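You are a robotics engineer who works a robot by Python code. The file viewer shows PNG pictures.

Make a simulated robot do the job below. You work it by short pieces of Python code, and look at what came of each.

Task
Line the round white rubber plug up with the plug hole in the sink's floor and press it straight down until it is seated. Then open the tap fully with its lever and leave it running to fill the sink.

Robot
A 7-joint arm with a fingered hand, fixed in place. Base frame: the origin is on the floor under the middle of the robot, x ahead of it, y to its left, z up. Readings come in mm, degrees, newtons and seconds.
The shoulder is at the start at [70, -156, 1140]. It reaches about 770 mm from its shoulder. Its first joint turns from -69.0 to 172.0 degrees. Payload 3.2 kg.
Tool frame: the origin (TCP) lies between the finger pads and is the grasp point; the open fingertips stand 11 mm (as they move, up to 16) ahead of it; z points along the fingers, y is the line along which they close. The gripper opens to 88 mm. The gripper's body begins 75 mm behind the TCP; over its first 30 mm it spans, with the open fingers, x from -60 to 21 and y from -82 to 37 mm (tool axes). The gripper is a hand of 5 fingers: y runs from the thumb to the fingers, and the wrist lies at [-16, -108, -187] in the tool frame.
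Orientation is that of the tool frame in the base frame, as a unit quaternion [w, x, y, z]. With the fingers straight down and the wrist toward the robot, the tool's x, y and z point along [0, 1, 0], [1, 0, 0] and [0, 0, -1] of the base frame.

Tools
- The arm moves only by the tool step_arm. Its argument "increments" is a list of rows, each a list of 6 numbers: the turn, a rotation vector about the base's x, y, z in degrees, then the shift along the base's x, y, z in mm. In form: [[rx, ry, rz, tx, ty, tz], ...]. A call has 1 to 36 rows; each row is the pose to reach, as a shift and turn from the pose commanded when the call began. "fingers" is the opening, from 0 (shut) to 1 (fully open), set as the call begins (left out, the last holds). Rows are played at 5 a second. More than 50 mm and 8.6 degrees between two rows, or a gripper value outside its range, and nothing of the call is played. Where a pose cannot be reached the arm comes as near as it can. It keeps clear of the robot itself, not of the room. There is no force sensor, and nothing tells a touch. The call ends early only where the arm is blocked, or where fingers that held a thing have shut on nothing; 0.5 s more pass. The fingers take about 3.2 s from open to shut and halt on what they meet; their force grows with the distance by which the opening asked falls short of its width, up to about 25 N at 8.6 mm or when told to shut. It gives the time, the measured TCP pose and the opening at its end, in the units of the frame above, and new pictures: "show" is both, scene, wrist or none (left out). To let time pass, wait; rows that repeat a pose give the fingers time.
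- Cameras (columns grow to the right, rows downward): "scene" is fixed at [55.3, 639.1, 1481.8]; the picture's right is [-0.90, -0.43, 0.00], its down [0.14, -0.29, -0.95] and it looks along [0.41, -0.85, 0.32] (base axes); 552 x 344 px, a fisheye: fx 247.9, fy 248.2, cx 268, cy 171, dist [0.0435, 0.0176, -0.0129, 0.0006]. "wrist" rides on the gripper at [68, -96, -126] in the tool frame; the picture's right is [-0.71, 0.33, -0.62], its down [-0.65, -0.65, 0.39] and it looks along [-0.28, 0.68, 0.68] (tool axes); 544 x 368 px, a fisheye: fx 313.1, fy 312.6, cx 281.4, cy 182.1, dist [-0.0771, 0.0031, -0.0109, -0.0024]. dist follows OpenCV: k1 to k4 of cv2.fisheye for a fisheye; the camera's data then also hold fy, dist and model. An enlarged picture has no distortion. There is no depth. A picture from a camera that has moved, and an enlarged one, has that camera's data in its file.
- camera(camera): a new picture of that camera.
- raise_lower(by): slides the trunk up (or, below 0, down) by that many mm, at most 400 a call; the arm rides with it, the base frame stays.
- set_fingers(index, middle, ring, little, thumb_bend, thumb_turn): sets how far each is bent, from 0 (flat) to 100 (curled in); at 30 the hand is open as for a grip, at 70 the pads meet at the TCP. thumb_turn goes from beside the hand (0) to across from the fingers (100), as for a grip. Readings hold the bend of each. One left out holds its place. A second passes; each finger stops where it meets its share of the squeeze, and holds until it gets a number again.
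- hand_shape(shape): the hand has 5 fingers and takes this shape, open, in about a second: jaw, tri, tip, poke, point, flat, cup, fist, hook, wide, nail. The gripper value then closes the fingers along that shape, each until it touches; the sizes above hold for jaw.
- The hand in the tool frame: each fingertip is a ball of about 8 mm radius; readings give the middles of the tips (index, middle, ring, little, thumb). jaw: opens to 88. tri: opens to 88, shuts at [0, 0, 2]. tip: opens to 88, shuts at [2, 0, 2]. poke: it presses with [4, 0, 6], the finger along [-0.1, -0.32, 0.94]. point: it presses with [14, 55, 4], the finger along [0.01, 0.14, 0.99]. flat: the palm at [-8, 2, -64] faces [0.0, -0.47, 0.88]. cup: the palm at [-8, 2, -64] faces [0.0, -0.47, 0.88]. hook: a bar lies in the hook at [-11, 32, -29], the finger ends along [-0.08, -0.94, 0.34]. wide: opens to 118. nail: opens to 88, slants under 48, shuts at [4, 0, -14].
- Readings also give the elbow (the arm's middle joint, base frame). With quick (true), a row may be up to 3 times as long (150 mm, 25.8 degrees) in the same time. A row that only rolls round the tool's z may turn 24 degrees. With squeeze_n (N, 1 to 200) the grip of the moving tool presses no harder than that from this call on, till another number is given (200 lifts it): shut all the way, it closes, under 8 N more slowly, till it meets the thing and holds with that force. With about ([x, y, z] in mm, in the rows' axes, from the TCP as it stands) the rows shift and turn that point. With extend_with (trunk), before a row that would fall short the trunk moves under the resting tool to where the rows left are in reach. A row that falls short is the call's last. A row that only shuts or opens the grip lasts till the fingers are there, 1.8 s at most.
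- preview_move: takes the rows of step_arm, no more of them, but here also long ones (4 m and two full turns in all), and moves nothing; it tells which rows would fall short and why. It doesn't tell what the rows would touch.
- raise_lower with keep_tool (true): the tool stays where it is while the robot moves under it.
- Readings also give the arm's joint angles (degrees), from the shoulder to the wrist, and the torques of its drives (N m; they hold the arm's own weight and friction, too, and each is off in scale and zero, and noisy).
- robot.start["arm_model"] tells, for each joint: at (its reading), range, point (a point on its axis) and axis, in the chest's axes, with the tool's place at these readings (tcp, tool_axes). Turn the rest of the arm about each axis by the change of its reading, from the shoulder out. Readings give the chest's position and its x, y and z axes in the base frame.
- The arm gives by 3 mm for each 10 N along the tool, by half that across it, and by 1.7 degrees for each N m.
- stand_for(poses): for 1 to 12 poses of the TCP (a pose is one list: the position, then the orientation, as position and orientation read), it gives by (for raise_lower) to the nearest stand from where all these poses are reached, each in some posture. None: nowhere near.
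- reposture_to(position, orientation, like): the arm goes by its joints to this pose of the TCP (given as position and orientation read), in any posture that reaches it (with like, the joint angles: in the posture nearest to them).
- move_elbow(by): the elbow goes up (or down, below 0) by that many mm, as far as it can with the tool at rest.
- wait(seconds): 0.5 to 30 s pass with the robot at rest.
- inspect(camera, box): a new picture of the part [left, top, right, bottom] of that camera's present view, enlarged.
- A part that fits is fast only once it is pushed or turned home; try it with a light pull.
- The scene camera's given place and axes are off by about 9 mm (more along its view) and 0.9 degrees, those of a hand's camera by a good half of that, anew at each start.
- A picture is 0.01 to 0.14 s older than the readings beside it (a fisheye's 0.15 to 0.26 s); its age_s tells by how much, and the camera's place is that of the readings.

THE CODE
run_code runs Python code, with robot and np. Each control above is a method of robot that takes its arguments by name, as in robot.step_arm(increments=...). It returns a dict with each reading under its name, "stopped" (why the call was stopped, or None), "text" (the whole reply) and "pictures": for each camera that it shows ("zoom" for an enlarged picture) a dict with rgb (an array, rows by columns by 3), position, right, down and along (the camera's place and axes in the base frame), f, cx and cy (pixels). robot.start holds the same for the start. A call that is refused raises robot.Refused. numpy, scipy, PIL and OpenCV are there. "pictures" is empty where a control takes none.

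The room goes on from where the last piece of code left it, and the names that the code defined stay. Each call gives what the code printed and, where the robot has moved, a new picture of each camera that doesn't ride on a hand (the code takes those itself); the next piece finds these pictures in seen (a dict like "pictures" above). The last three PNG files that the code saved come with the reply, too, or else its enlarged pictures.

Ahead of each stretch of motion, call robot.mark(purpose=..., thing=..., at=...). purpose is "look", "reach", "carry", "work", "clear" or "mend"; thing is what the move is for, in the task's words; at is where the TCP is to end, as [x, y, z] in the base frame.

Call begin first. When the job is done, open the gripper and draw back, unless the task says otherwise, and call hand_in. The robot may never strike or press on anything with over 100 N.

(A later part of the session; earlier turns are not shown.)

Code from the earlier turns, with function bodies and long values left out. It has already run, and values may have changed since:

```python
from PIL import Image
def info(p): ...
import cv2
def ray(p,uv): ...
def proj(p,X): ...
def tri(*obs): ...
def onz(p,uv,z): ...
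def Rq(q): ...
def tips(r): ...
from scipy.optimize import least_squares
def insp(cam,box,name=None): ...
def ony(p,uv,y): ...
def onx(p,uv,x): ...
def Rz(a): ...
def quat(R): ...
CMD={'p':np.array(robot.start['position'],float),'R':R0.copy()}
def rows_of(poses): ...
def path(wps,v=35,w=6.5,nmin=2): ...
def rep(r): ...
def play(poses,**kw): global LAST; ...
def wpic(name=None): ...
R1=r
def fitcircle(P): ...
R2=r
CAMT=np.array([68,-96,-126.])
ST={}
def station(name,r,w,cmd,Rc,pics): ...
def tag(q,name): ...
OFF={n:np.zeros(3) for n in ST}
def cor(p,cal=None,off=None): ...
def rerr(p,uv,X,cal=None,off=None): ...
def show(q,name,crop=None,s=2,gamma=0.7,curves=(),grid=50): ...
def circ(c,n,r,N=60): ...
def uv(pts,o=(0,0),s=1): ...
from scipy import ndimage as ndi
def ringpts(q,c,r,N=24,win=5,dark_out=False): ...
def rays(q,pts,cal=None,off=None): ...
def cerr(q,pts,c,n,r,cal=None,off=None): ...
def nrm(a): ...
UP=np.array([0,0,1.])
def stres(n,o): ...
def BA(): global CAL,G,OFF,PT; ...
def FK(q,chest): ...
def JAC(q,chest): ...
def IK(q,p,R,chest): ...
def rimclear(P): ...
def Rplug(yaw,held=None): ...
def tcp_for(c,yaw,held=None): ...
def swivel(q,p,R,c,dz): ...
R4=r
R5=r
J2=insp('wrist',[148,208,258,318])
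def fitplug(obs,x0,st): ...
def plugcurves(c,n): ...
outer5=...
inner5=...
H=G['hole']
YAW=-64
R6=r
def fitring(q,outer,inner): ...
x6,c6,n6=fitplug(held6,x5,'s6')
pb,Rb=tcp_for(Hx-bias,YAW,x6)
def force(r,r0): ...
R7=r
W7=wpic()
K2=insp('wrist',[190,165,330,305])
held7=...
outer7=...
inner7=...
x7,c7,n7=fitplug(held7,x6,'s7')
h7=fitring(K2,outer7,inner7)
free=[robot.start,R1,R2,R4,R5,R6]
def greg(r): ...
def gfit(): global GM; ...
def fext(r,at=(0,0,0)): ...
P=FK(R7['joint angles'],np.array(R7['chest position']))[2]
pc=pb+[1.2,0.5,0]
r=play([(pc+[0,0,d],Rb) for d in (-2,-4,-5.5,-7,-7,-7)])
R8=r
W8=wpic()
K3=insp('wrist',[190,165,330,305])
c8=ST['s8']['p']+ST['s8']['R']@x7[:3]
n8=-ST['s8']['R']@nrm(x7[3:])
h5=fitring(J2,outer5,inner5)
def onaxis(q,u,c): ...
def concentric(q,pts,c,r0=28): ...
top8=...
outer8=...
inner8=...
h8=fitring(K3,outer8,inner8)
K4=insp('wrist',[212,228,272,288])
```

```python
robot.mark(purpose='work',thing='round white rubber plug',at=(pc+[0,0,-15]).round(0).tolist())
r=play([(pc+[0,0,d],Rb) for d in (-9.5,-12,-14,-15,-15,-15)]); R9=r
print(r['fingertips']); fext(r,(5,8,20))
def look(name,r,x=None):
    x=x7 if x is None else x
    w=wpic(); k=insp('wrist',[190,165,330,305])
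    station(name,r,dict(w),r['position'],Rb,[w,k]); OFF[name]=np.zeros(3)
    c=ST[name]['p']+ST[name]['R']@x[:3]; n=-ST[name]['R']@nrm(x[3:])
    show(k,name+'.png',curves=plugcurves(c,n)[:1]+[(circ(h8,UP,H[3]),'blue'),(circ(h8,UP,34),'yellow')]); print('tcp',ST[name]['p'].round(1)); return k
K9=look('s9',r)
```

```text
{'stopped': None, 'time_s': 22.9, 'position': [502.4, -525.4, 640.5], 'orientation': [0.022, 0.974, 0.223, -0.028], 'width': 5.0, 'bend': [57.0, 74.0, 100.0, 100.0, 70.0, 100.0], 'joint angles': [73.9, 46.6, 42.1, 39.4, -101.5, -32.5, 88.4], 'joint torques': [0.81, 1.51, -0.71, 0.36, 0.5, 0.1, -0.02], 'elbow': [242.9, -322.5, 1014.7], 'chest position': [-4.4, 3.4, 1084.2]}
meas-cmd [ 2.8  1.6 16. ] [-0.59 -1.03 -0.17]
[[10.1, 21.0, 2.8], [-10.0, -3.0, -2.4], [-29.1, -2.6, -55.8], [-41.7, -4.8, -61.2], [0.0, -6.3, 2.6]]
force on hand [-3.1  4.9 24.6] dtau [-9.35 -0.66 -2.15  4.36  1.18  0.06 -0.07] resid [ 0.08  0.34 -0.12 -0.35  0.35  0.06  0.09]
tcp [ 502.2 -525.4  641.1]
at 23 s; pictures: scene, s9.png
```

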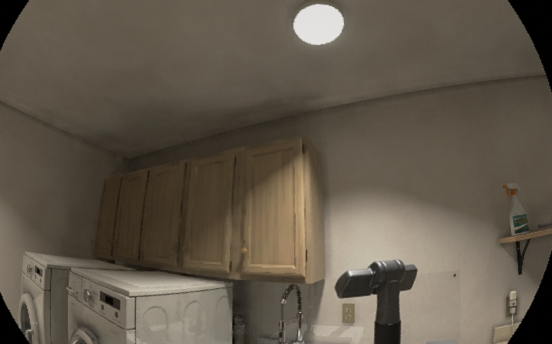

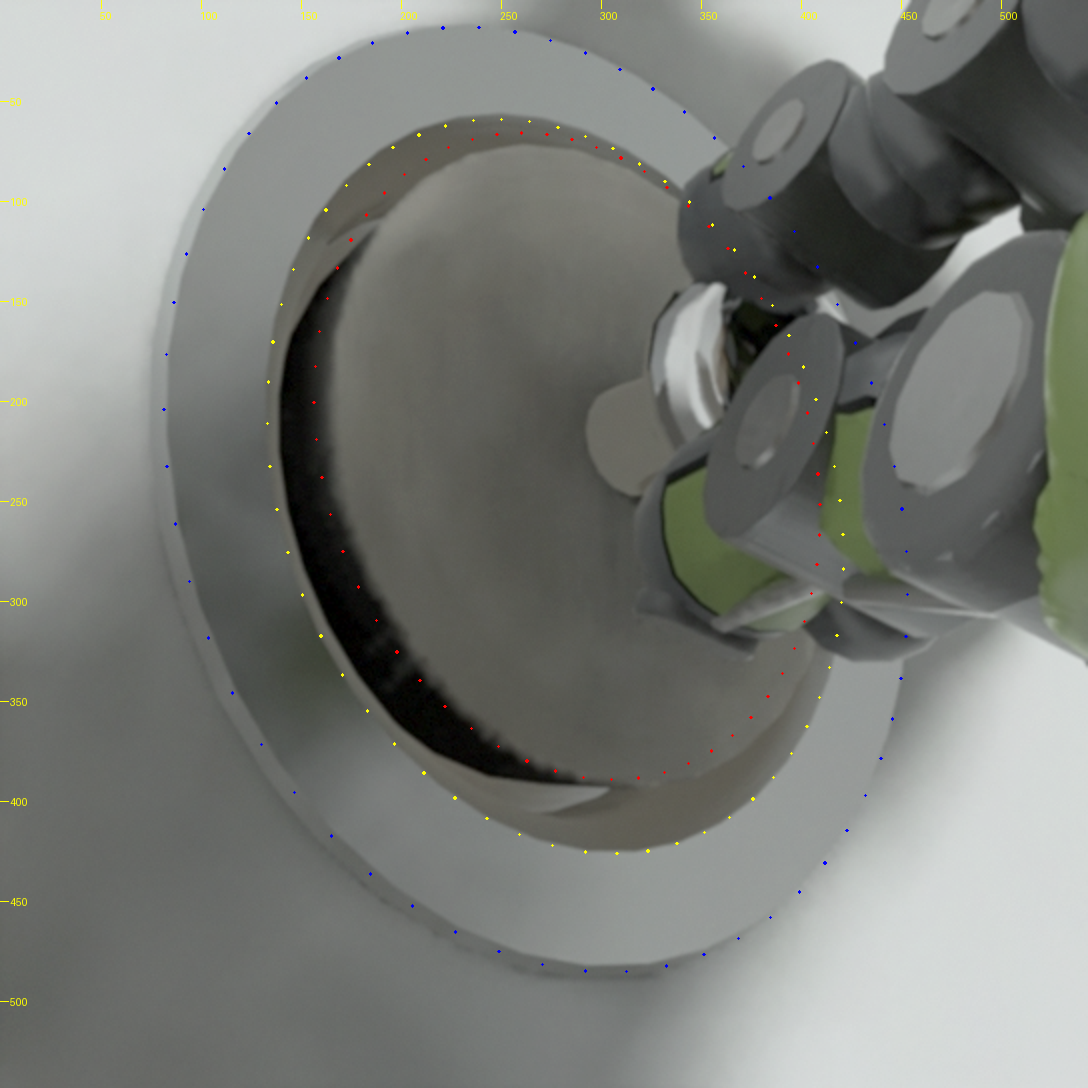

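```python
pd=pc+[1,-0.3,0]
robot.mark(purpose='work',thing='round white rubber plug',at=(pd+[0,0,5]).round(0).tolist())
r=play([(pd+[0,0,d],Rb) for d in (-9,-3,1,3.5,5,5,5)]); R10=r
print(r['fingertips']); fext(r,(5,8,20))
K10=look('s10',r)
```

```text
{'stopped': None, 'time_s': 24.4, 'position': [500.9, -525.4, 644.7], 'orientation': [0.015, 0.974, 0.225, -0.035], 'width': 5.3, 'bend': [56.0, 74.0, 100.0, 100.0, 70.0, 100.0], 'joint angles': [77.9, 48.9, 40.3, 44.7, -103.5, -33.9, 89.7], 'joint torques': [10.46, 2.64, 1.56, -4.6, -0.99, -0.42, 0.05], 'elbow': [237.4, -331.0, 1028.0], 'chest position': [0.2, -1.4, 1086.8]}
meas-cmd [0.3 1.9 0.2] [ 0.02 -0.07  0.02]
[[10.1, 21.0, 2.8], [-9.6, -2.4, -1.2], [-29.1, -2.6, -55.8], [-41.7, -4.8, -61.2], [0.5, -4.7, 0.2]]
force on hand [ 1.4  0.7 -2.6] dtau [ 0.4   1.04 -0.17 -0.77 -0.29 -0.41  0.01] resid [-0.08 -0.07  0.19  0.11 -0.1  -0.03  0.03]
tcp [ 500.6 -524.9  644.5]
at 24 s; pictures: scene, s10.png
```

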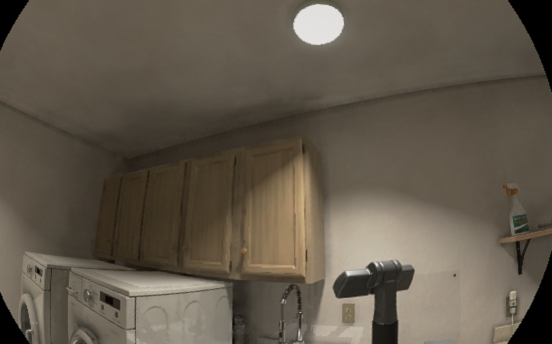

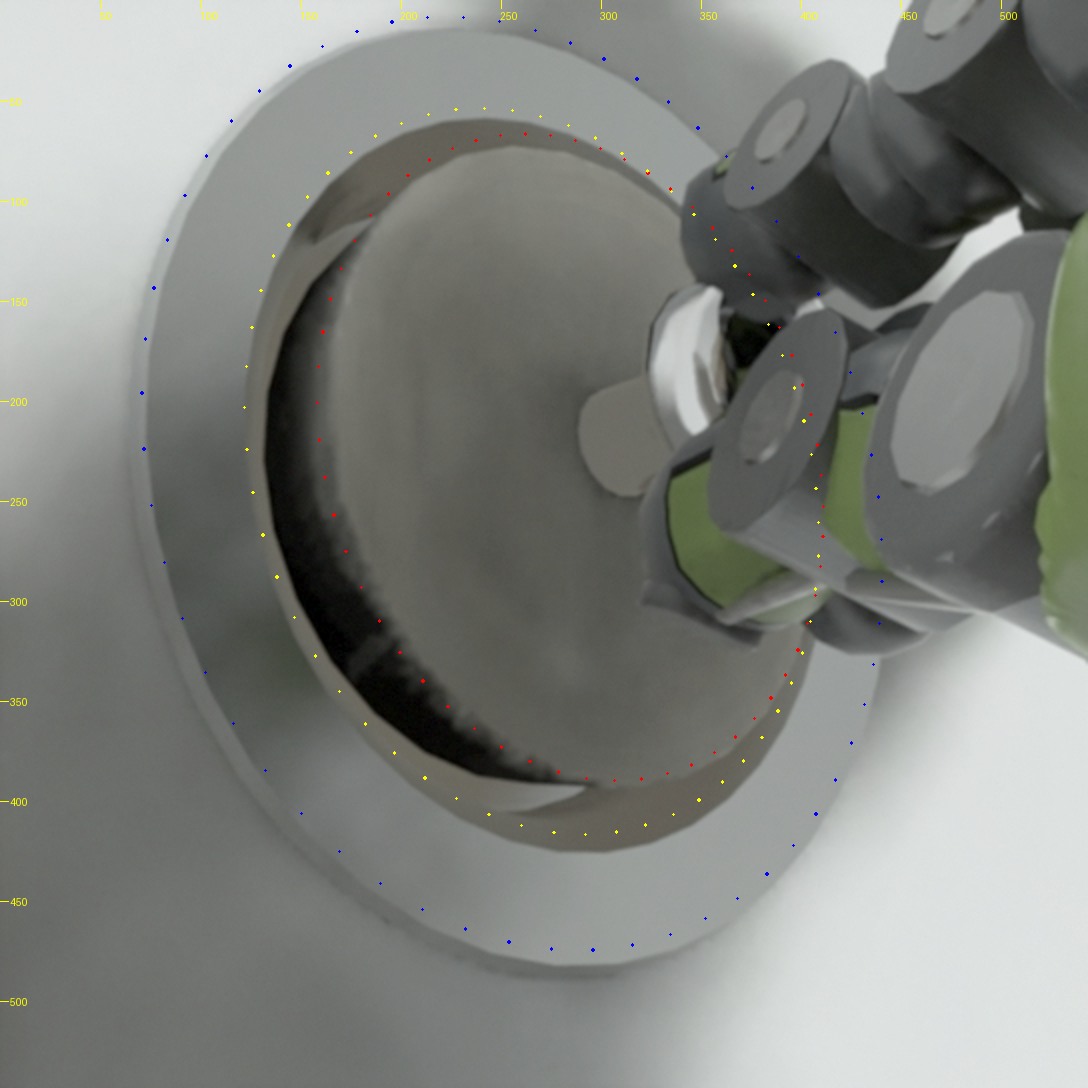

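```python
def edges(q,c,n,r,angs,win=1.8,minst=3):
    g=ndi.gaussian_filter(q['rgb'].astype(float),(0.9,0.9,0)); cq=cor(q); out=[]
    n=np.array(n,float); a=np.array([1.,0,0])-n*n[0]; a/=np.linalg.norm(a); b=np.cross(n,a)
    for t in np.radians(angs):
        e=a*np.cos(t)+b*np.sin(t); A=proj(cq,c+e*(r+win)); B=proj(cq,c+e*(r-win)); L=np.linspace(A,B,120)
        if L.min()<1 or L.max()>g.shape[0]-2: continue
        v=np.array([ndi.map_coordinates(g[...,k],[L[:,1],L[:,0]],order=3) for k in range(3)]); dv=np.linalg.norm(np.gradient(v,axis=1),axis=0)*120/np.linalg.norm(B-A)
        i=dv.argmax()
        if 2<i<117 and dv[i]>minst: out.append(tuple(L[i]))
    return out
def measure(q,h0,dz0=2.6,name=None,ringang=np.arange(-45,175,6),topang=np.r_[np.arange(-42,5,5),np.arange(140,185,5)]):
    h=h0.copy()
    for w in (2.5,1.2):
        pi=edges(q,h,UP,34.05,np.r_[np.arange(-45,20,5),np.arange(120,185,5)],w); po=edges(q,h,UP,H[3],np.r_[np.arange(-55,-5,5),np.arange(150,195,5)],w)
        h=least_squares(lambda x:np.r_[cerr(q,pi,x,UP,34.05),cerr(q,po,x,UP,H[3])],h,loss='soft_l1',f_scale=.3).x
    pi=edges(q,h,UP,34.05,np.r_[np.arange(-45,30,5),np.arange(110,185,5)],.9); po=edges(q,h,UP,H[3],ringang,.8)
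    h=least_squares(lambda x:np.r_[cerr(q,pi,x,UP,34.05),cerr(q,po,x,UP,H[3])],h,loss='soft_l1',f_scale=.3).x
    return h
for nm,q,top,bot in (('s7',K2,None,None),('s8',K3,None,None),('s9',K9,None,None),('s10',K10,None,None)):
    print(nm,measure(q,h8).round(2))
h9=measure(K9,h8); h10=measure(K10,h8)
top9=uv([(527,143),(470,153),(415,187),(374,240),(343,308),(333,398),(342,498),(372,590),(425,672),(495,742),(565,776),(635,786),(703,774),(760,735),(798,682),(605,154),(667,186)],s=2)
top10=uv([(515,146),(460,157),(410,188),(368,240),(338,308),(328,398),(337,498),(367,590),(420,675),(490,745),(560,778),(625,787),(690,776),(748,742),(788,690),(600,162),(665,200)],s=2)
bot9=uv([(320,275),(292,325),(280,400),(284,480),(303,560),(340,640),(385,708),(435,752),(490,776)],s=2)
bot10=uv([(308,280),(283,325),(268,390),(265,460),(275,530),(298,597),(335,665),(378,715),(425,752),(478,775)],s=2)
for q,h,t,b in ((K9,h9,top9,bot9),(K10,h10,top10,bot10)):
    print(concentric(q,t,h),concentric(q,b,h))
    s=least_squares(lambda x:np.r_[cerr(q,t,h+x[:3],nrm(x[3:]),29.7),cerr(q,b,h+x[:3]-12.8*nrm(x[3:]),nrm(x[3:]),27.6)],[0,0,2,0,0],x_scale='jac'); print(s.x.round(3),np.sqrt(np.mean(s.fun**2)))
```

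```text
s7 [ 507.49 -531.57  615.25]
s8 [ 507.5  -532.14  615.51]
s9 [ 507.72 -532.53  615.9 ]
s10 [ 506.25 -531.58  616.22]
(array([ 2.88, 29.76]), np.float64(0.38)) (array([-5.4, 29.3]), np.float64(0.29))
[ 0.204 -1.385  2.029 -0.011  0.033] 0.4002654164634841
(array([ 4.63, 29.56]), np.float64(0.16)) (array([-6.22, 28.32]), np.float64(0.26))
[ 0.086 -0.632  4.092  0.006 -0.009] 0.2146086030172283
at 24 s; pictures: none, as the robot has not moved
```

```python
robot.mark(purpose='mend',thing='round white rubber plug',at=(pd+[0,0,28]).round(0).tolist())
r=play([(pd+[0,0,d],Rb) for d in (7,8.5,8.5)]); R11=r; fext(r,(5,8,20))
K11=look('s11',r)
if r['position'][2]-CMD['p'][2]>-1.8:
    r=play([(pd+[0,0,d],Rb) for d in (13,20,26,28,28)]); R12=r; fext(r,(5,8,20)); print(r['fingertips'])
    K12=look('s12',r)
```

```text
{'stopped': None, 'time_s': 25.5, 'position': [500.4, -526.5, 647.6], 'orientation': [0.015, 0.974, 0.225, -0.035], 'width': 6.2, 'bend': [55.0, 73.0, 100.0, 100.0, 72.0, 100.0], 'joint angles': [79.0, 49.5, 39.9, 45.7, -104.1, -34.3, 90.0], 'joint torques': [10.28, 1.83, 1.8, -4.29, -0.84, -0.05, 0.06], 'elbow': [238.9, -333.7, 1029.7], 'chest position': [0.1, -1.5, 1086.9]}
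meas-cmd [-0.2  0.8 -0.4] [ 0.02 -0.07  0.02]
force on hand [-0.3  0.9 -0.3] dtau [ 0.24  0.39  0.01 -0.47 -0.13 -0.04  0.02] resid [-0.03  0.03  0.1   0.01 -0.01 -0.   -0.  ]
tcp [ 500.4 -526.1  647.6]
{'stopped': None, 'time_s': 26.8, 'position': [501.3, -526.3, 666.9], 'orientation': [0.015, 0.974, 0.225, -0.035], 'width': 8.6, 'bend': [55.0, 73.0, 100.0, 100.0, 72.0, 100.0], 'joint angles': [84.7, 52.5, 38.2, 51.5, -106.7, -36.5, 91.0], 'joint torques': [9.86, 0.14, 2.47, -3.88, -0.62, -0.06, 0.03], 'elbow': [232.1, -342.8, 1048.1], 'chest position': [0.3, -1.8, 1086.9]}
meas-cmd [ 0.7  1.  -0.6] [ 0.02 -0.07  0.02]
force on hand [ 0.4 -0.7 -0.6] dtau [-0.07 -0.44  0.26 -0.25  0.13 -0.03 -0.01] resid [-0.17 -0.25  0.13 -0.44  0.08 -0.04 -0.01]
[[10.7, 24.8, 3.1], [-8.5, -1.0, -1.0], [-29.2, -2.4, -56.7], [-41.7, -4.8, -61.2], [2.0, -3.0, 0.7]]
tcp [ 501.2 -525.9  667.3]
at 27 s; pictures: scene, s11.png, s12.png
```

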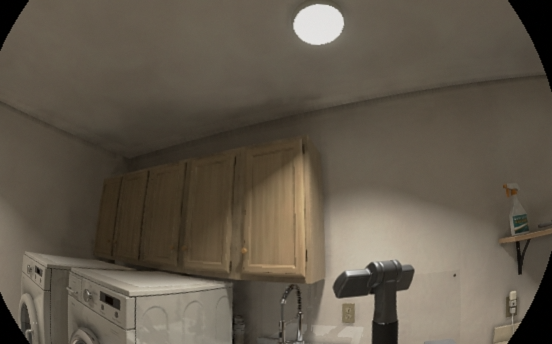

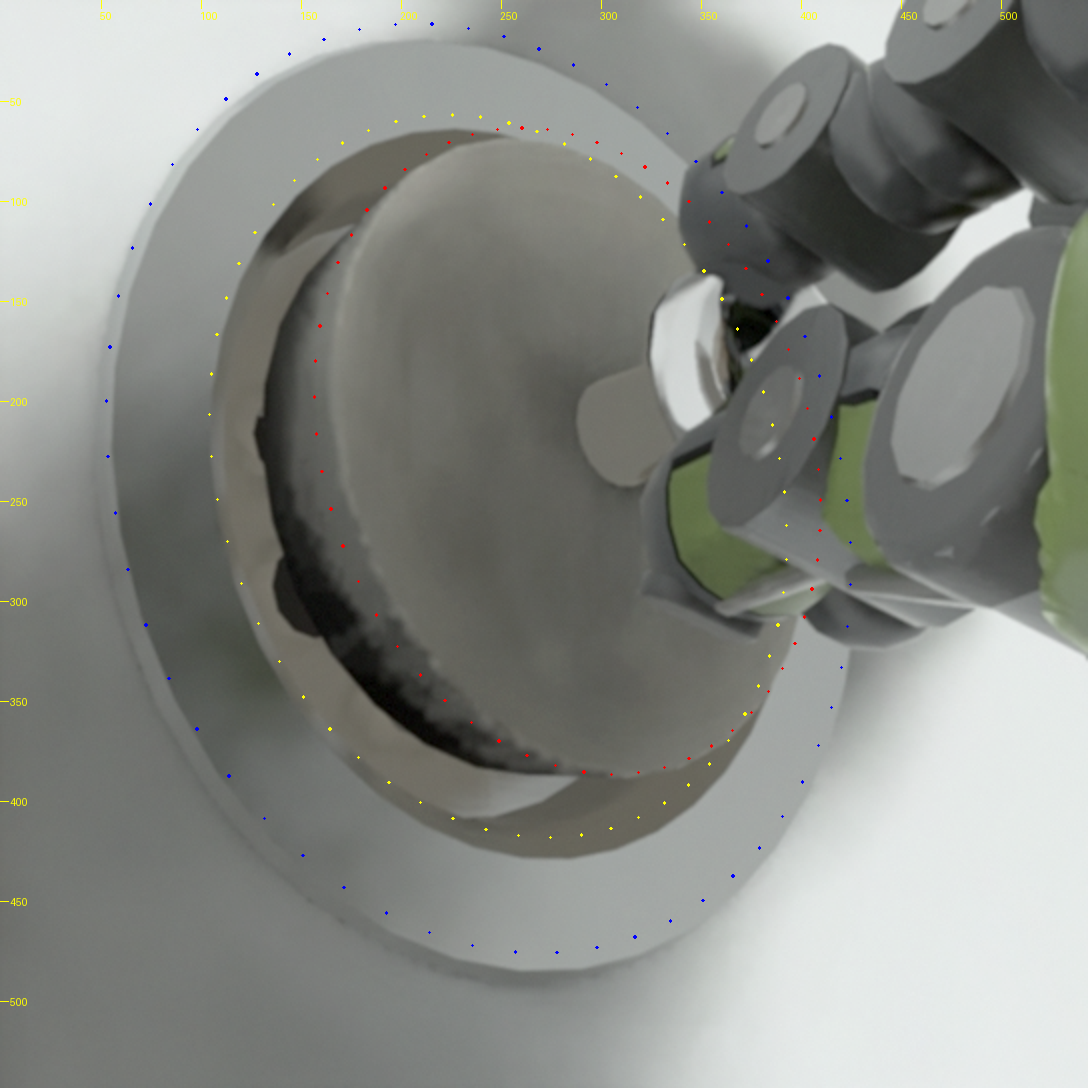

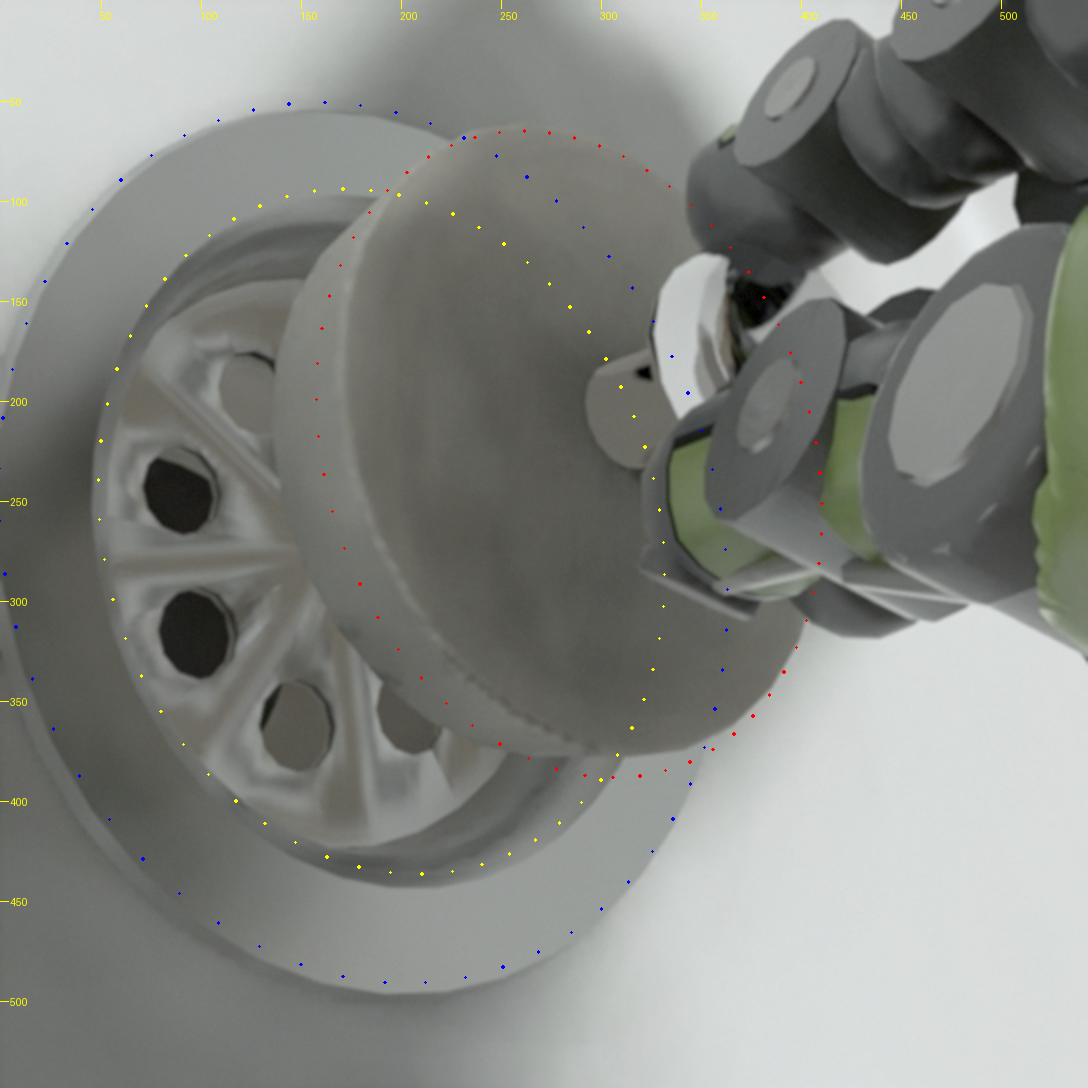

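```python
held12=[(K12,'top',uv([(525,123),(465,133),(415,168),(378,220),(353,290),(346,370),(354,460),(382,550),(430,635),(495,705),(560,742),(630,756),(695,748),(745,720),(780,680),(803,628),(605,137),(668,170)],s=2)),
        (K12,'bot',uv([(318,258),(290,305),(276,365),(273,430),(282,500),(305,570),(340,632),(385,688),(440,730),(500,753)],s=2))]
x12,c12,n12=fitplug(held12,x7,'s12')
outer12=uv([(320,112),(230,128),(145,175),(72,265),(22,380),(410,994),(510,978),(600,922),(665,845),(697,770),(420,132)],s=2)
inner12=uv([(345,195),(270,210),(195,258),(130,345),(95,460),(420,887),(500,872),(570,828),(615,770),(330,872)],s=2)
h12=fitring(K12,outer12,inner12); h12b=measure(K12,h12); print(h12b.round(1),'plug-hole',(c12-h12b).round(1))
# the same measure on the pictures where the plug sat in the hole gives the zero
for st,q,t,h in (('s8',K3,top8,measure(K3,h8)),('s9',K9,top9,h9),('s10',K10,top10,h10)):
    x,c,n=fitplug([(q,'top',t)]+([(q,'bot',bot10)] if st=='s10' else []),x7,st); print('   rel',(c-h).round(1))
print(ST['s12']['p']-CMD['p'])
free+= [R11,R12]; gfit()
for r_ in (R7,R8,R9,R10): fext(r_,(5,8,20))
```

```text
in tool [ 5.3  9.3 21.3] tilt [ 6.1 -2.5] rms 0.12 world [ 508.7 -533.   645.8] [-0.016 -0.04   0.999] head mid in tool [ 3.1 10.2  0.7]
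ring [ 506.4 -532.3  615.2] 0.3
[ 506.7 -531.5  616. ] plug-hole [ 1.9 -1.5 29.8]
in tool [ 4.7  7.3 21.4] tilt [ 4.2 -0.4] rms 0.08 world [ 508.1 -530.8  619.9] [-0.011  0.012  1.   ] head mid in tool [3.2 7.5 0.8]
   rel [0.6 1.3 4.4]
in tool [ 4.2  7.4 21. ] tilt [ 4.  -0.3] rms 0.08 world [ 508.3 -531.4  620. ] [-0.016  0.02   1.   ] head mid in tool [2.7 7.5 0.4]
   rel [0.5 1.1 4.1]
in tool [ 4.6  7.4 22.2] tilt [ 4.2 -1.4] rms 0.21 world [ 506.6 -530.5  622.1] [ 0.006 -0.01   1.   ] head mid in tool [3.1 7.9 1.6]
   rel [0.3 1.  5.9]
[ 0.59227866  1.34852237 -0.14997327]
[ 3.51  0.41  0.57  0.47  0.35 -0.21  0.35  0.59  0.01 -0.28 -0.12  0.04 -0.18 -0.1  -0.13]
[[-0.3   0.23 -0.1   0.21  0.02  0.1  -0.03]
 [ 0.37  0.5  -0.04 -0.09 -0.04 -0.16  0.02]
 [-0.31 -0.17 -0.21 -0.24  0.1   0.07 -0.04]
 [ 0.59  0.06 -0.02  0.41 -0.12 -0.06  0.04]
 [-0.4  -0.19 -0.06 -0.01  0.14  0.06 -0.02]
 [ 0.03 -0.49  0.12  0.13 -0.12  0.03  0.04]
 [ 0.17  0.37  0.   -0.3  -0.13 -0.03  0.01]
 [-0.13 -0.45  0.24 -0.09  0.13 -0.02 -0.02]]
force on hand [2.6 0.8 1.9] dtau [-2.    1.04 -1.2   0.77 -0.08 -0.66 -0.02] resid [ 0.04 -0.15 -0.1   0.32 -0.17 -0.04  0.1 ]
force on hand [-2.1  4.2 13.8] dtau [-5.11  0.05 -1.52  1.91  0.32 -0.08  0.  ] resid [-0.   -0.11 -0.08 -0.03 -0.01 -0.02  0.07]
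force on hand [-3.   4.8 24.8] dtau [-9.43 -0.69 -2.15  4.54  1.18  0.07 -0.07] resid [ 0.1   0.37 -0.12 -0.27  0.32  0.06  0.09]
force on hand [ 1.5  0.6 -2.5] dtau [ 0.33  1.02 -0.17 -0.59 -0.29 -0.41  0.  ] resid [-0.07 -0.04  0.19  0.19 -0.12 -0.03  0.03]
at 27 s; pictures: none, as the robot has not moved
```

```python
bias=ST['s12']['p']-CMD['p']
xh=x12.copy(); xh[3:]=0.75*x12[3:]+0.25*np.tan(np.radians([4.3,-1.0]))
pe,Rb=tcp_for(h12b+[0.8,1.1,4.2]-bias,YAW,xh); print(pe,pd)
robot.mark(purpose='work',thing='round white rubber plug',at=pe.round(0).tolist())
log=[]
for ds in ((21,15,10,6,3,2),(0,-1.5,-2.5),(-6,-10,-14,-15)):
    r=play([(pe+[0,0,d],Rb) for d in ds]); F=fext(r,(5,8,20)); nm='t%d'%len(log); log.append((r,look(nm,r,x7)))
    if r['stopped'] or np.hypot(F[0],F[1])>12: break
print(r['fingertips'])
```

```text
[ 499.68773469 -524.03187497  641.69936525] [ 500.59368305 -527.28744964  639.46620385]
{'stopped': None, 'time_s': 28.3, 'position': [500.6, -523.2, 644.8], 'orientation': [0.027, 0.973, 0.224, -0.042], 'width': 6.9, 'bend': [54.0, 73.0, 100.0, 100.0, 72.0, 100.0], 'joint angles': [77.6, 48.7, 41.3, 45.8, -107.8, -35.9, 92.9], 'joint torques': [9.72, 1.08, 2.03, -3.93, -0.66, -0.17, 0.05], 'elbow': [240.8, -329.7, 1028.0], 'chest position': [0.7, -2.2, 1086.3]}
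meas-cmd [0.9 0.8 1.1] [ 0.26 -0.17 -0.07]
force on hand [ 0.3 -0.7  0.1] dtau [-0.43 -0.56  0.26 -0.02  0.09 -0.05 -0.  ] resid [-0.22 -0.32  0.21 -0.36  0.01 -0.06  0.01]
tcp [ 500.6 -523.1  644.8]
{'stopped': None, 'time_s': 29.4, 'position': [500.3, -521.9, 642.8], 'orientation': [0.029, 0.974, 0.223, -0.04], 'width': 8.1, 'bend': [53.0, 74.0, 100.0, 100.0, 70.0, 100.0], 'joint angles': [76.7, 48.1, 41.4, 44.7, -107.4, -35.5, 93.1], 'joint torques': [8.46, 1.62, 1.25, -3.73, -0.8, -0.02, 0.03], 'elbow': [242.0, -327.8, 1024.3], 'chest position': [-0.4, -0.9, 1085.5]}
meas-cmd [0.6 2.1 3.6] [ 0.09 -0.46 -0.19]
force on hand [-2.   2.5  5.7] dtau [-1.71 -0.15 -0.44  0.23 -0.05  0.11 -0.02] resid [-0.13 -0.3   0.06 -0.08 -0.1  -0.05 -0.04]
tcp [ 500.1 -521.5  642.7]
{'stopped': None, 'time_s': 30.6, 'position': [502.3, -521.9, 639.2], 'orientation': [0.035, 0.974, 0.221, -0.036], 'width': 7.8, 'bend': [54.0, 74.0, 100.0, 100.0, 70.0, 100.0], 'joint angles': [73.7, 45.8, 42.1, 40.1, -105.1, -34.1, 91.9], 'joint torques': [2.45, 1.66, 0.1, -1.37, 0.15, 0.8, -0.03], 'elbow': [245.9, -322.9, 1011.4], 'chest position': [-4.3, 4.1, 1085.9]}
meas-cmd [ 2.6  2.1 12.5] [-0.49 -1.06 -0.37]
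force on hand [-7.8  8.4 26.1] dtau [-7.85 -0.53 -1.31  2.77  0.88  0.89 -0.08] resid [-0.01  0.4   0.25 -0.45  0.3   0.08 -0.1 ]
tcp [ 501.9 -521.8  639.7]
[[8.8, 24.9, 4.0], [-10.6, -2.5, -1.4], [-29.2, -2.4, -56.7], [-41.7, -4.8, -61.2], [0.1, -3.5, 0.5]]
at 31 s; pictures: scene, t0.png, t1.png, t2.png
```

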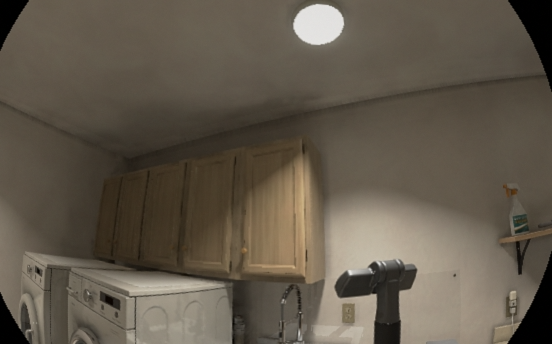

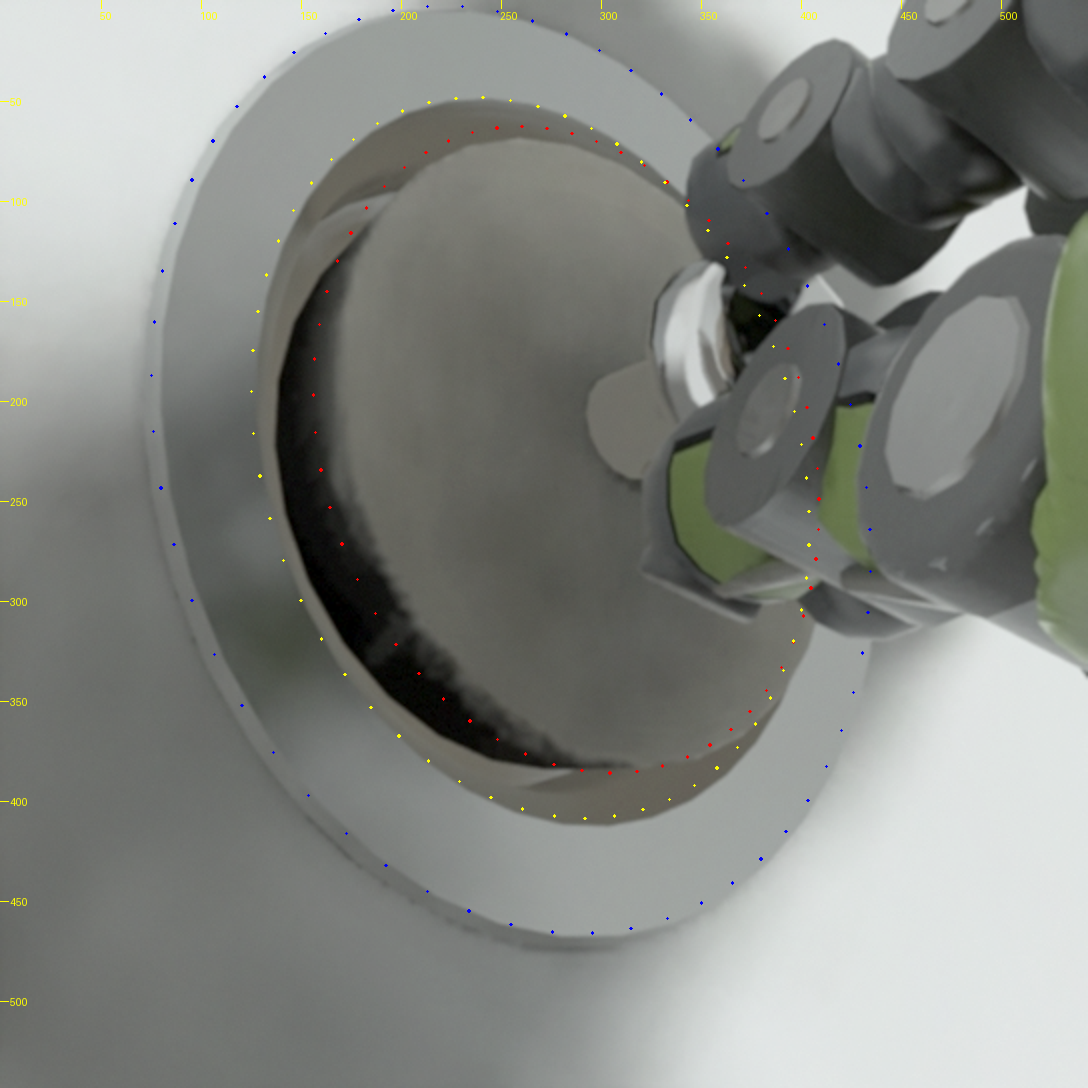

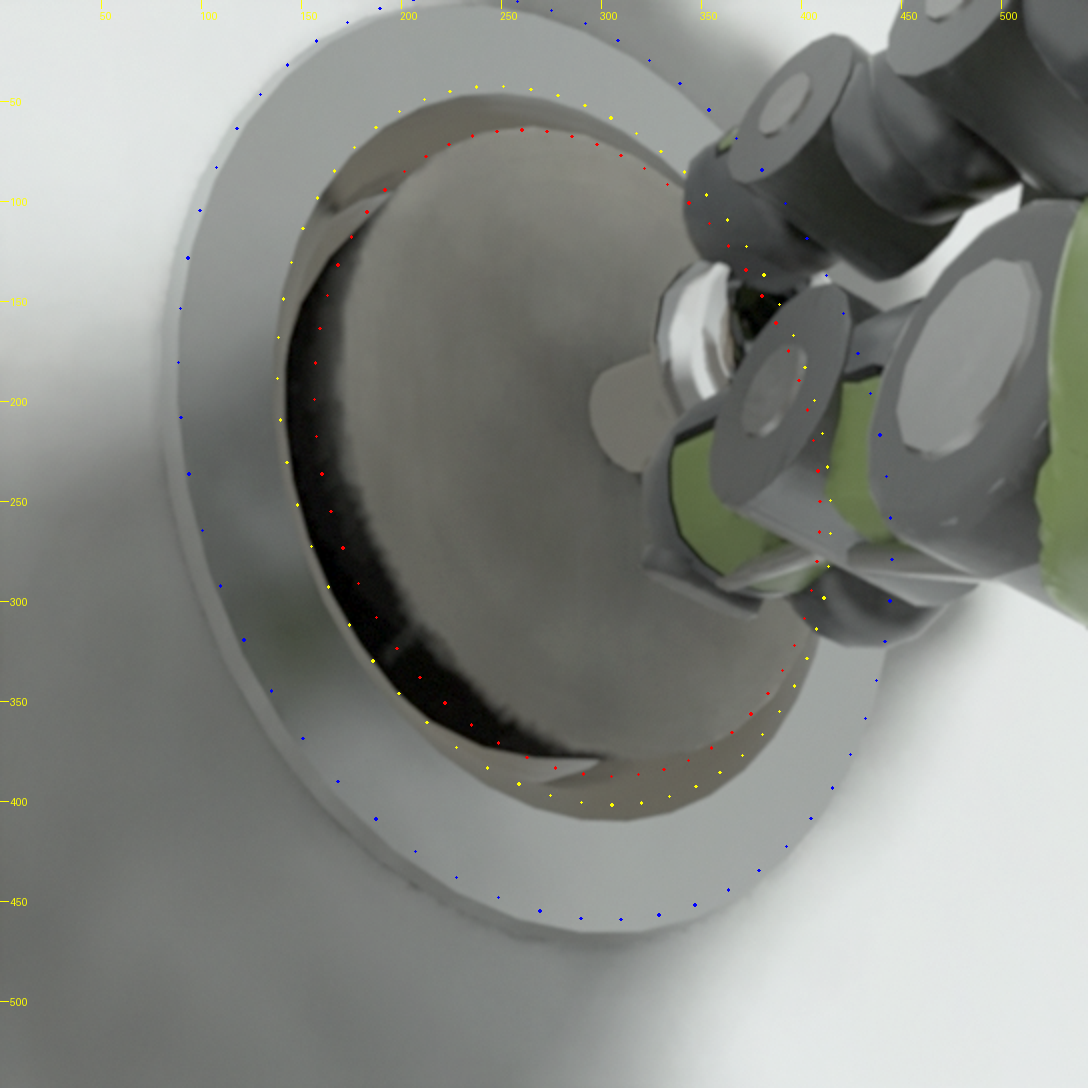

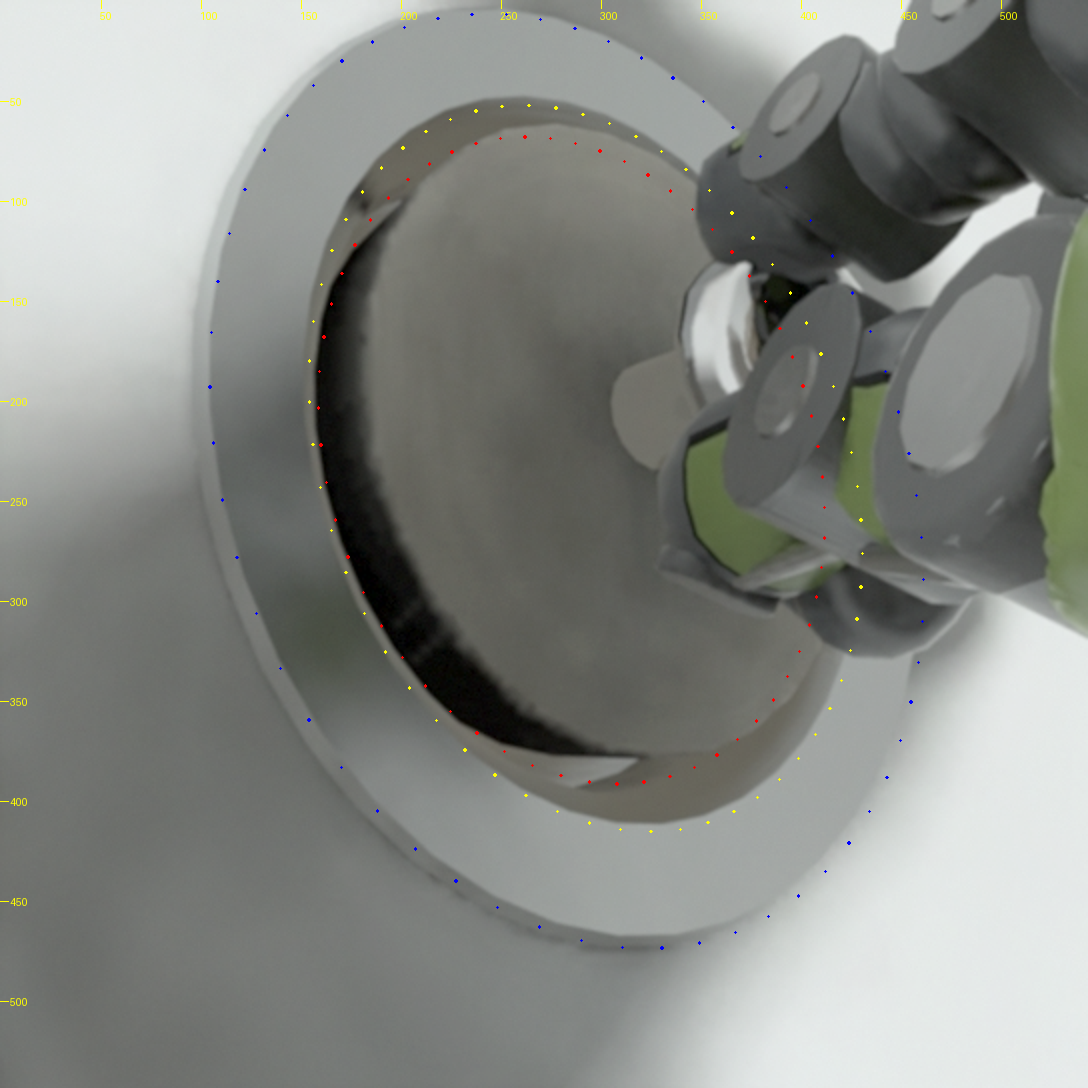

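```python
r=play([(pe+np.array(d),Rb) for d in ([-1.5,1.5,-18],[-2.7,2.7,-21],[-3.5,3.5,-24],[-3.5,3.5,-25],[-3.5,3.5,-25],[-3.5,3.5,-25])]); F=fext(r,(5,8,20)); print(r['fingertips'])
log.append((r,look('t3',r,x7)))
def rect(q,h,dz=3.,S=6,L=48):
    c=cor(q); g=(np.arange(2*L*S)+.5)/S-L; X,Y=np.meshgrid(g,-g); D=np.stack([X+h[0],Y+h[1],0*X+h[2]+dz],-1)-c['position']
    u=c['cx']+c['f']*(D@c['right'])/(D@c['along']); v=c['cy']+c['f']*(D@c['down'])/(D@c['along'])
    im=cv2.remap((255*(q['rgb']/255.)**.7).astype(np.uint8),u.astype(np.float32),v.astype(np.float32),cv2.INTER_CUBIC)
    for t in np.linspace(0,2*np.pi,48,endpoint=False): cv2.circle(im,(int(round(L*S+29.7*S*np.cos(t))),int(round(L*S+29.7*S*np.sin(t)))),1,(255,0,0),-1)
    return im
def relplug(q,dz0=3):
    h=measure(q,h8+[0,0,0]); dz=dz0; xy=np.zeros(2)
    pts=edges(q,h+UP*dz,UP,29.7,np.r_[np.arange(-45,20,4),np.arange(140,190,4)],1.3,1.5)
    s=least_squares(lambda x:cerr(q,pts,h+np.array([x[0],0,x[1]]),UP,29.7),[0,dz],loss='soft_l1',f_scale=.2)
    return h,s.x.round(2),len(pts),np.median(np.abs(s.fun)).round(2)
def compare(items,name):
    ims=[]
    for nm,q in items:
        h,x,n,e=relplug(q); print(nm,h.round(1),x,n,e); im=rect(q,h); cv2.putText(im,nm,(5,20),0,.7,(255,255,0),2); ims.append(im)
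    while len(ims)%3: ims.append(ims[0]*0)
    Image.fromarray(np.vstack([np.hstack(ims[i:i+3]) for i in range(0,len(ims),3)])).save(name)
compare([('s7',K2),('s9',K9),('s10',K10),('t1',log[1][1]),('t2',log[2][1]),('t3',log[3][1])],'cmp.png')
```

```text
{'stopped': None, 'time_s': 31.9, 'position': [501.8, -521.4, 639.7], 'orientation': [0.044, 0.974, 0.22, -0.033], 'width': 8.2, 'bend': [53.0, 74.0, 100.0, 100.0, 70.0, 100.0], 'joint angles': [73.5, 45.3, 41.1, 40.2, -106.7, -34.0, 94.5], 'joint torques': [-3.34, -0.68, -0.64, 4.19, 2.06, 1.05, -0.14], 'elbow': [245.2, -317.3, 1012.4], 'chest position': [-6.4, 4.8, 1085.3]}
meas-cmd [ 5.6 -0.9 23. ] [-1.42 -1.63 -0.43]
force on hand [-3.5  2.  35.7] dtau [-13.64  -2.89  -1.98   8.38   2.79   1.2   -0.2 ] resid [ 0.43  1.09 -0.28 -0.76  0.87  0.23  0.06]
[[8.8, 24.9, 4.0], [-10.6, -2.5, -1.4], [-29.2, -2.4, -56.7], [-41.7, -4.8, -61.2], [0.5, -2.0, 0.7]]
tcp [ 501.3 -520.8  639.2]
s7 [ 507.5 -531.6  615.3] [0.11 2.71] 30 0.1
s9 [ 507.7 -532.5  615.9] [0.36 2.57] 30 0.11
s10 [ 506.3 -531.6  616.2] [0.21 3.56] 30 0.09
t1 [ 506.6 -531.2  616.3] [-0.01  2.79] 30 0.1
t2 [ 508.2 -532.7  615.4] [0.7  2.45] 29 0.1
t3 [ 507.4 -532.2  615.7] [0.65 2.42] 29 0.07
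at 32 s; pictures: scene, t3.png, cmp.png
```

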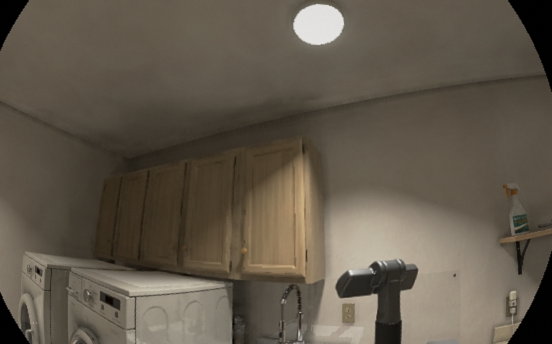

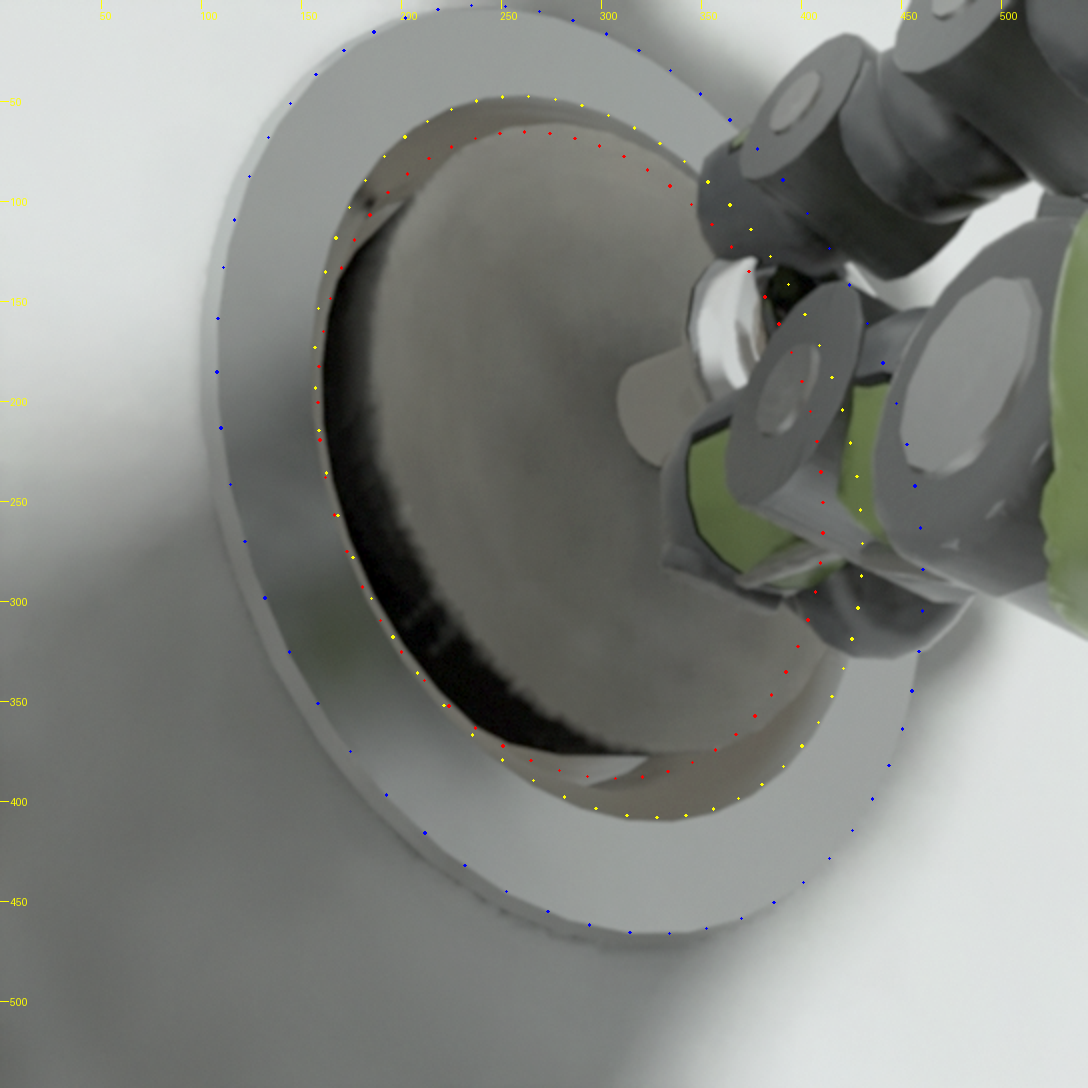

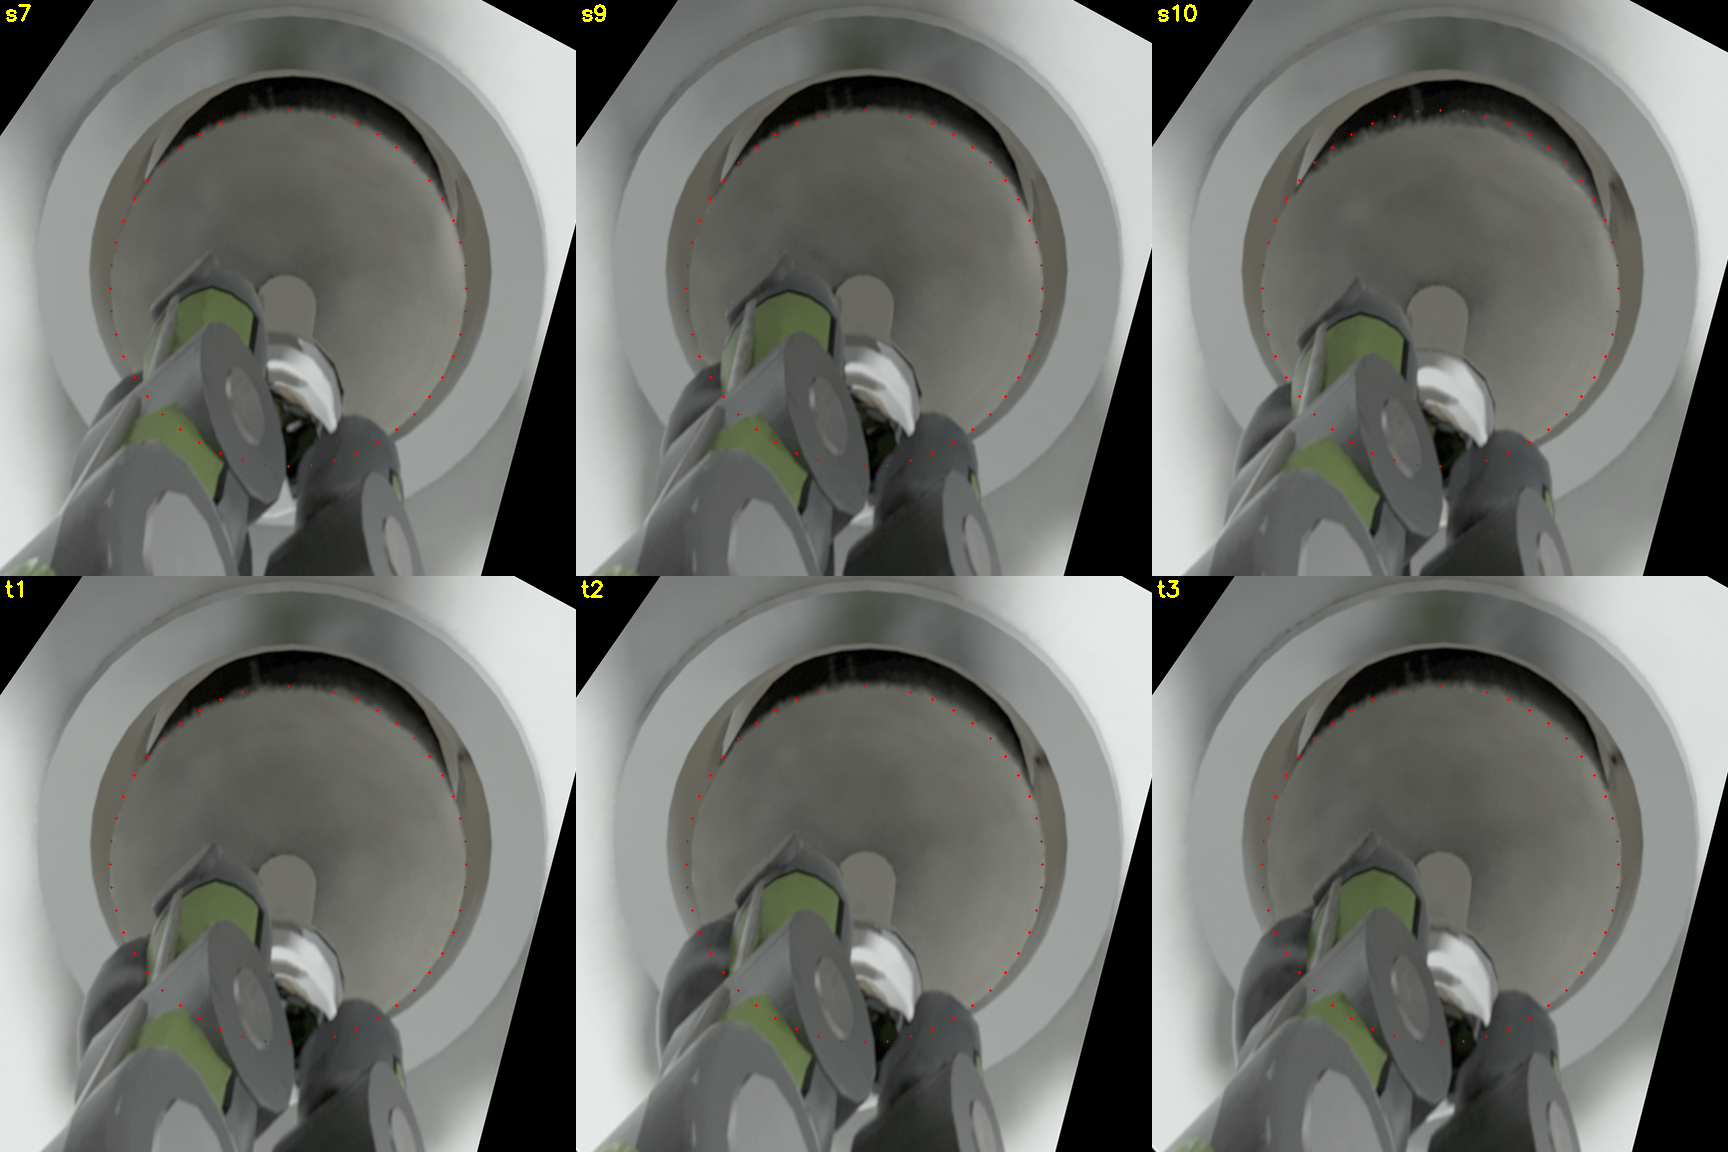

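```python
robot.mark(purpose='work',thing='round white rubber plug',at=(pe+[0,1.5,-1]).round(0).tolist())
r=play([(pe+np.array(d),Rb) for d in ([-2.7,3.2,-20],[-1.6,2.6,-13.5],[-.7,2.1,-8],[-.1,1.7,-4],[.2,1.5,-2],[.3,1.5,-1.2],[.3,1.5,-1.2])]); F=fext(r,(5,8,20)); print(r['fingertips'])
log.append((r,look('t4',r,x7))); print(relplug(log[-1][1]))
```

```text
{'stopped': None, 'time_s': 33.4, 'position': [501.5, -521.1, 641.7], 'orientation': [0.03, 0.973, 0.225, -0.043], 'width': 8.1, 'bend': [53.0, 74.0, 100.0, 100.0, 70.0, 100.0], 'joint angles': [77.7, 47.8, 39.7, 45.5, -107.5, -35.4, 94.1], 'joint torques': [9.43, 1.92, 1.4, -3.32, -0.77, -0.27, 0.05], 'elbow': [240.0, -329.5, 1029.0], 'chest position': [1.7, -2.4, 1085.4]}
meas-cmd [1.5 1.4 1.2] [-0.09 -0.14  0.05]
force on hand [0.6 0.2 1.3] dtau [-0.78  0.31 -0.26  0.68 -0.02 -0.12 -0.  ] resid [ 0.04  0.11  0.05  0.34 -0.11 -0.    0.03]
[[8.8, 24.9, 4.0], [-10.6, -2.5, -1.4], [-29.2, -2.4, -56.7], [-41.7, -4.8, -61.2], [0.7, -1.3, -0.4]]
tcp [ 501.2 -520.8  642.1]
(array([ 506.97237775, -531.87607132,  616.2668865 ]), array([0.89, 2.51]), 27, np.float64(0.06))
at 33 s; pictures: scene, t4.png
```

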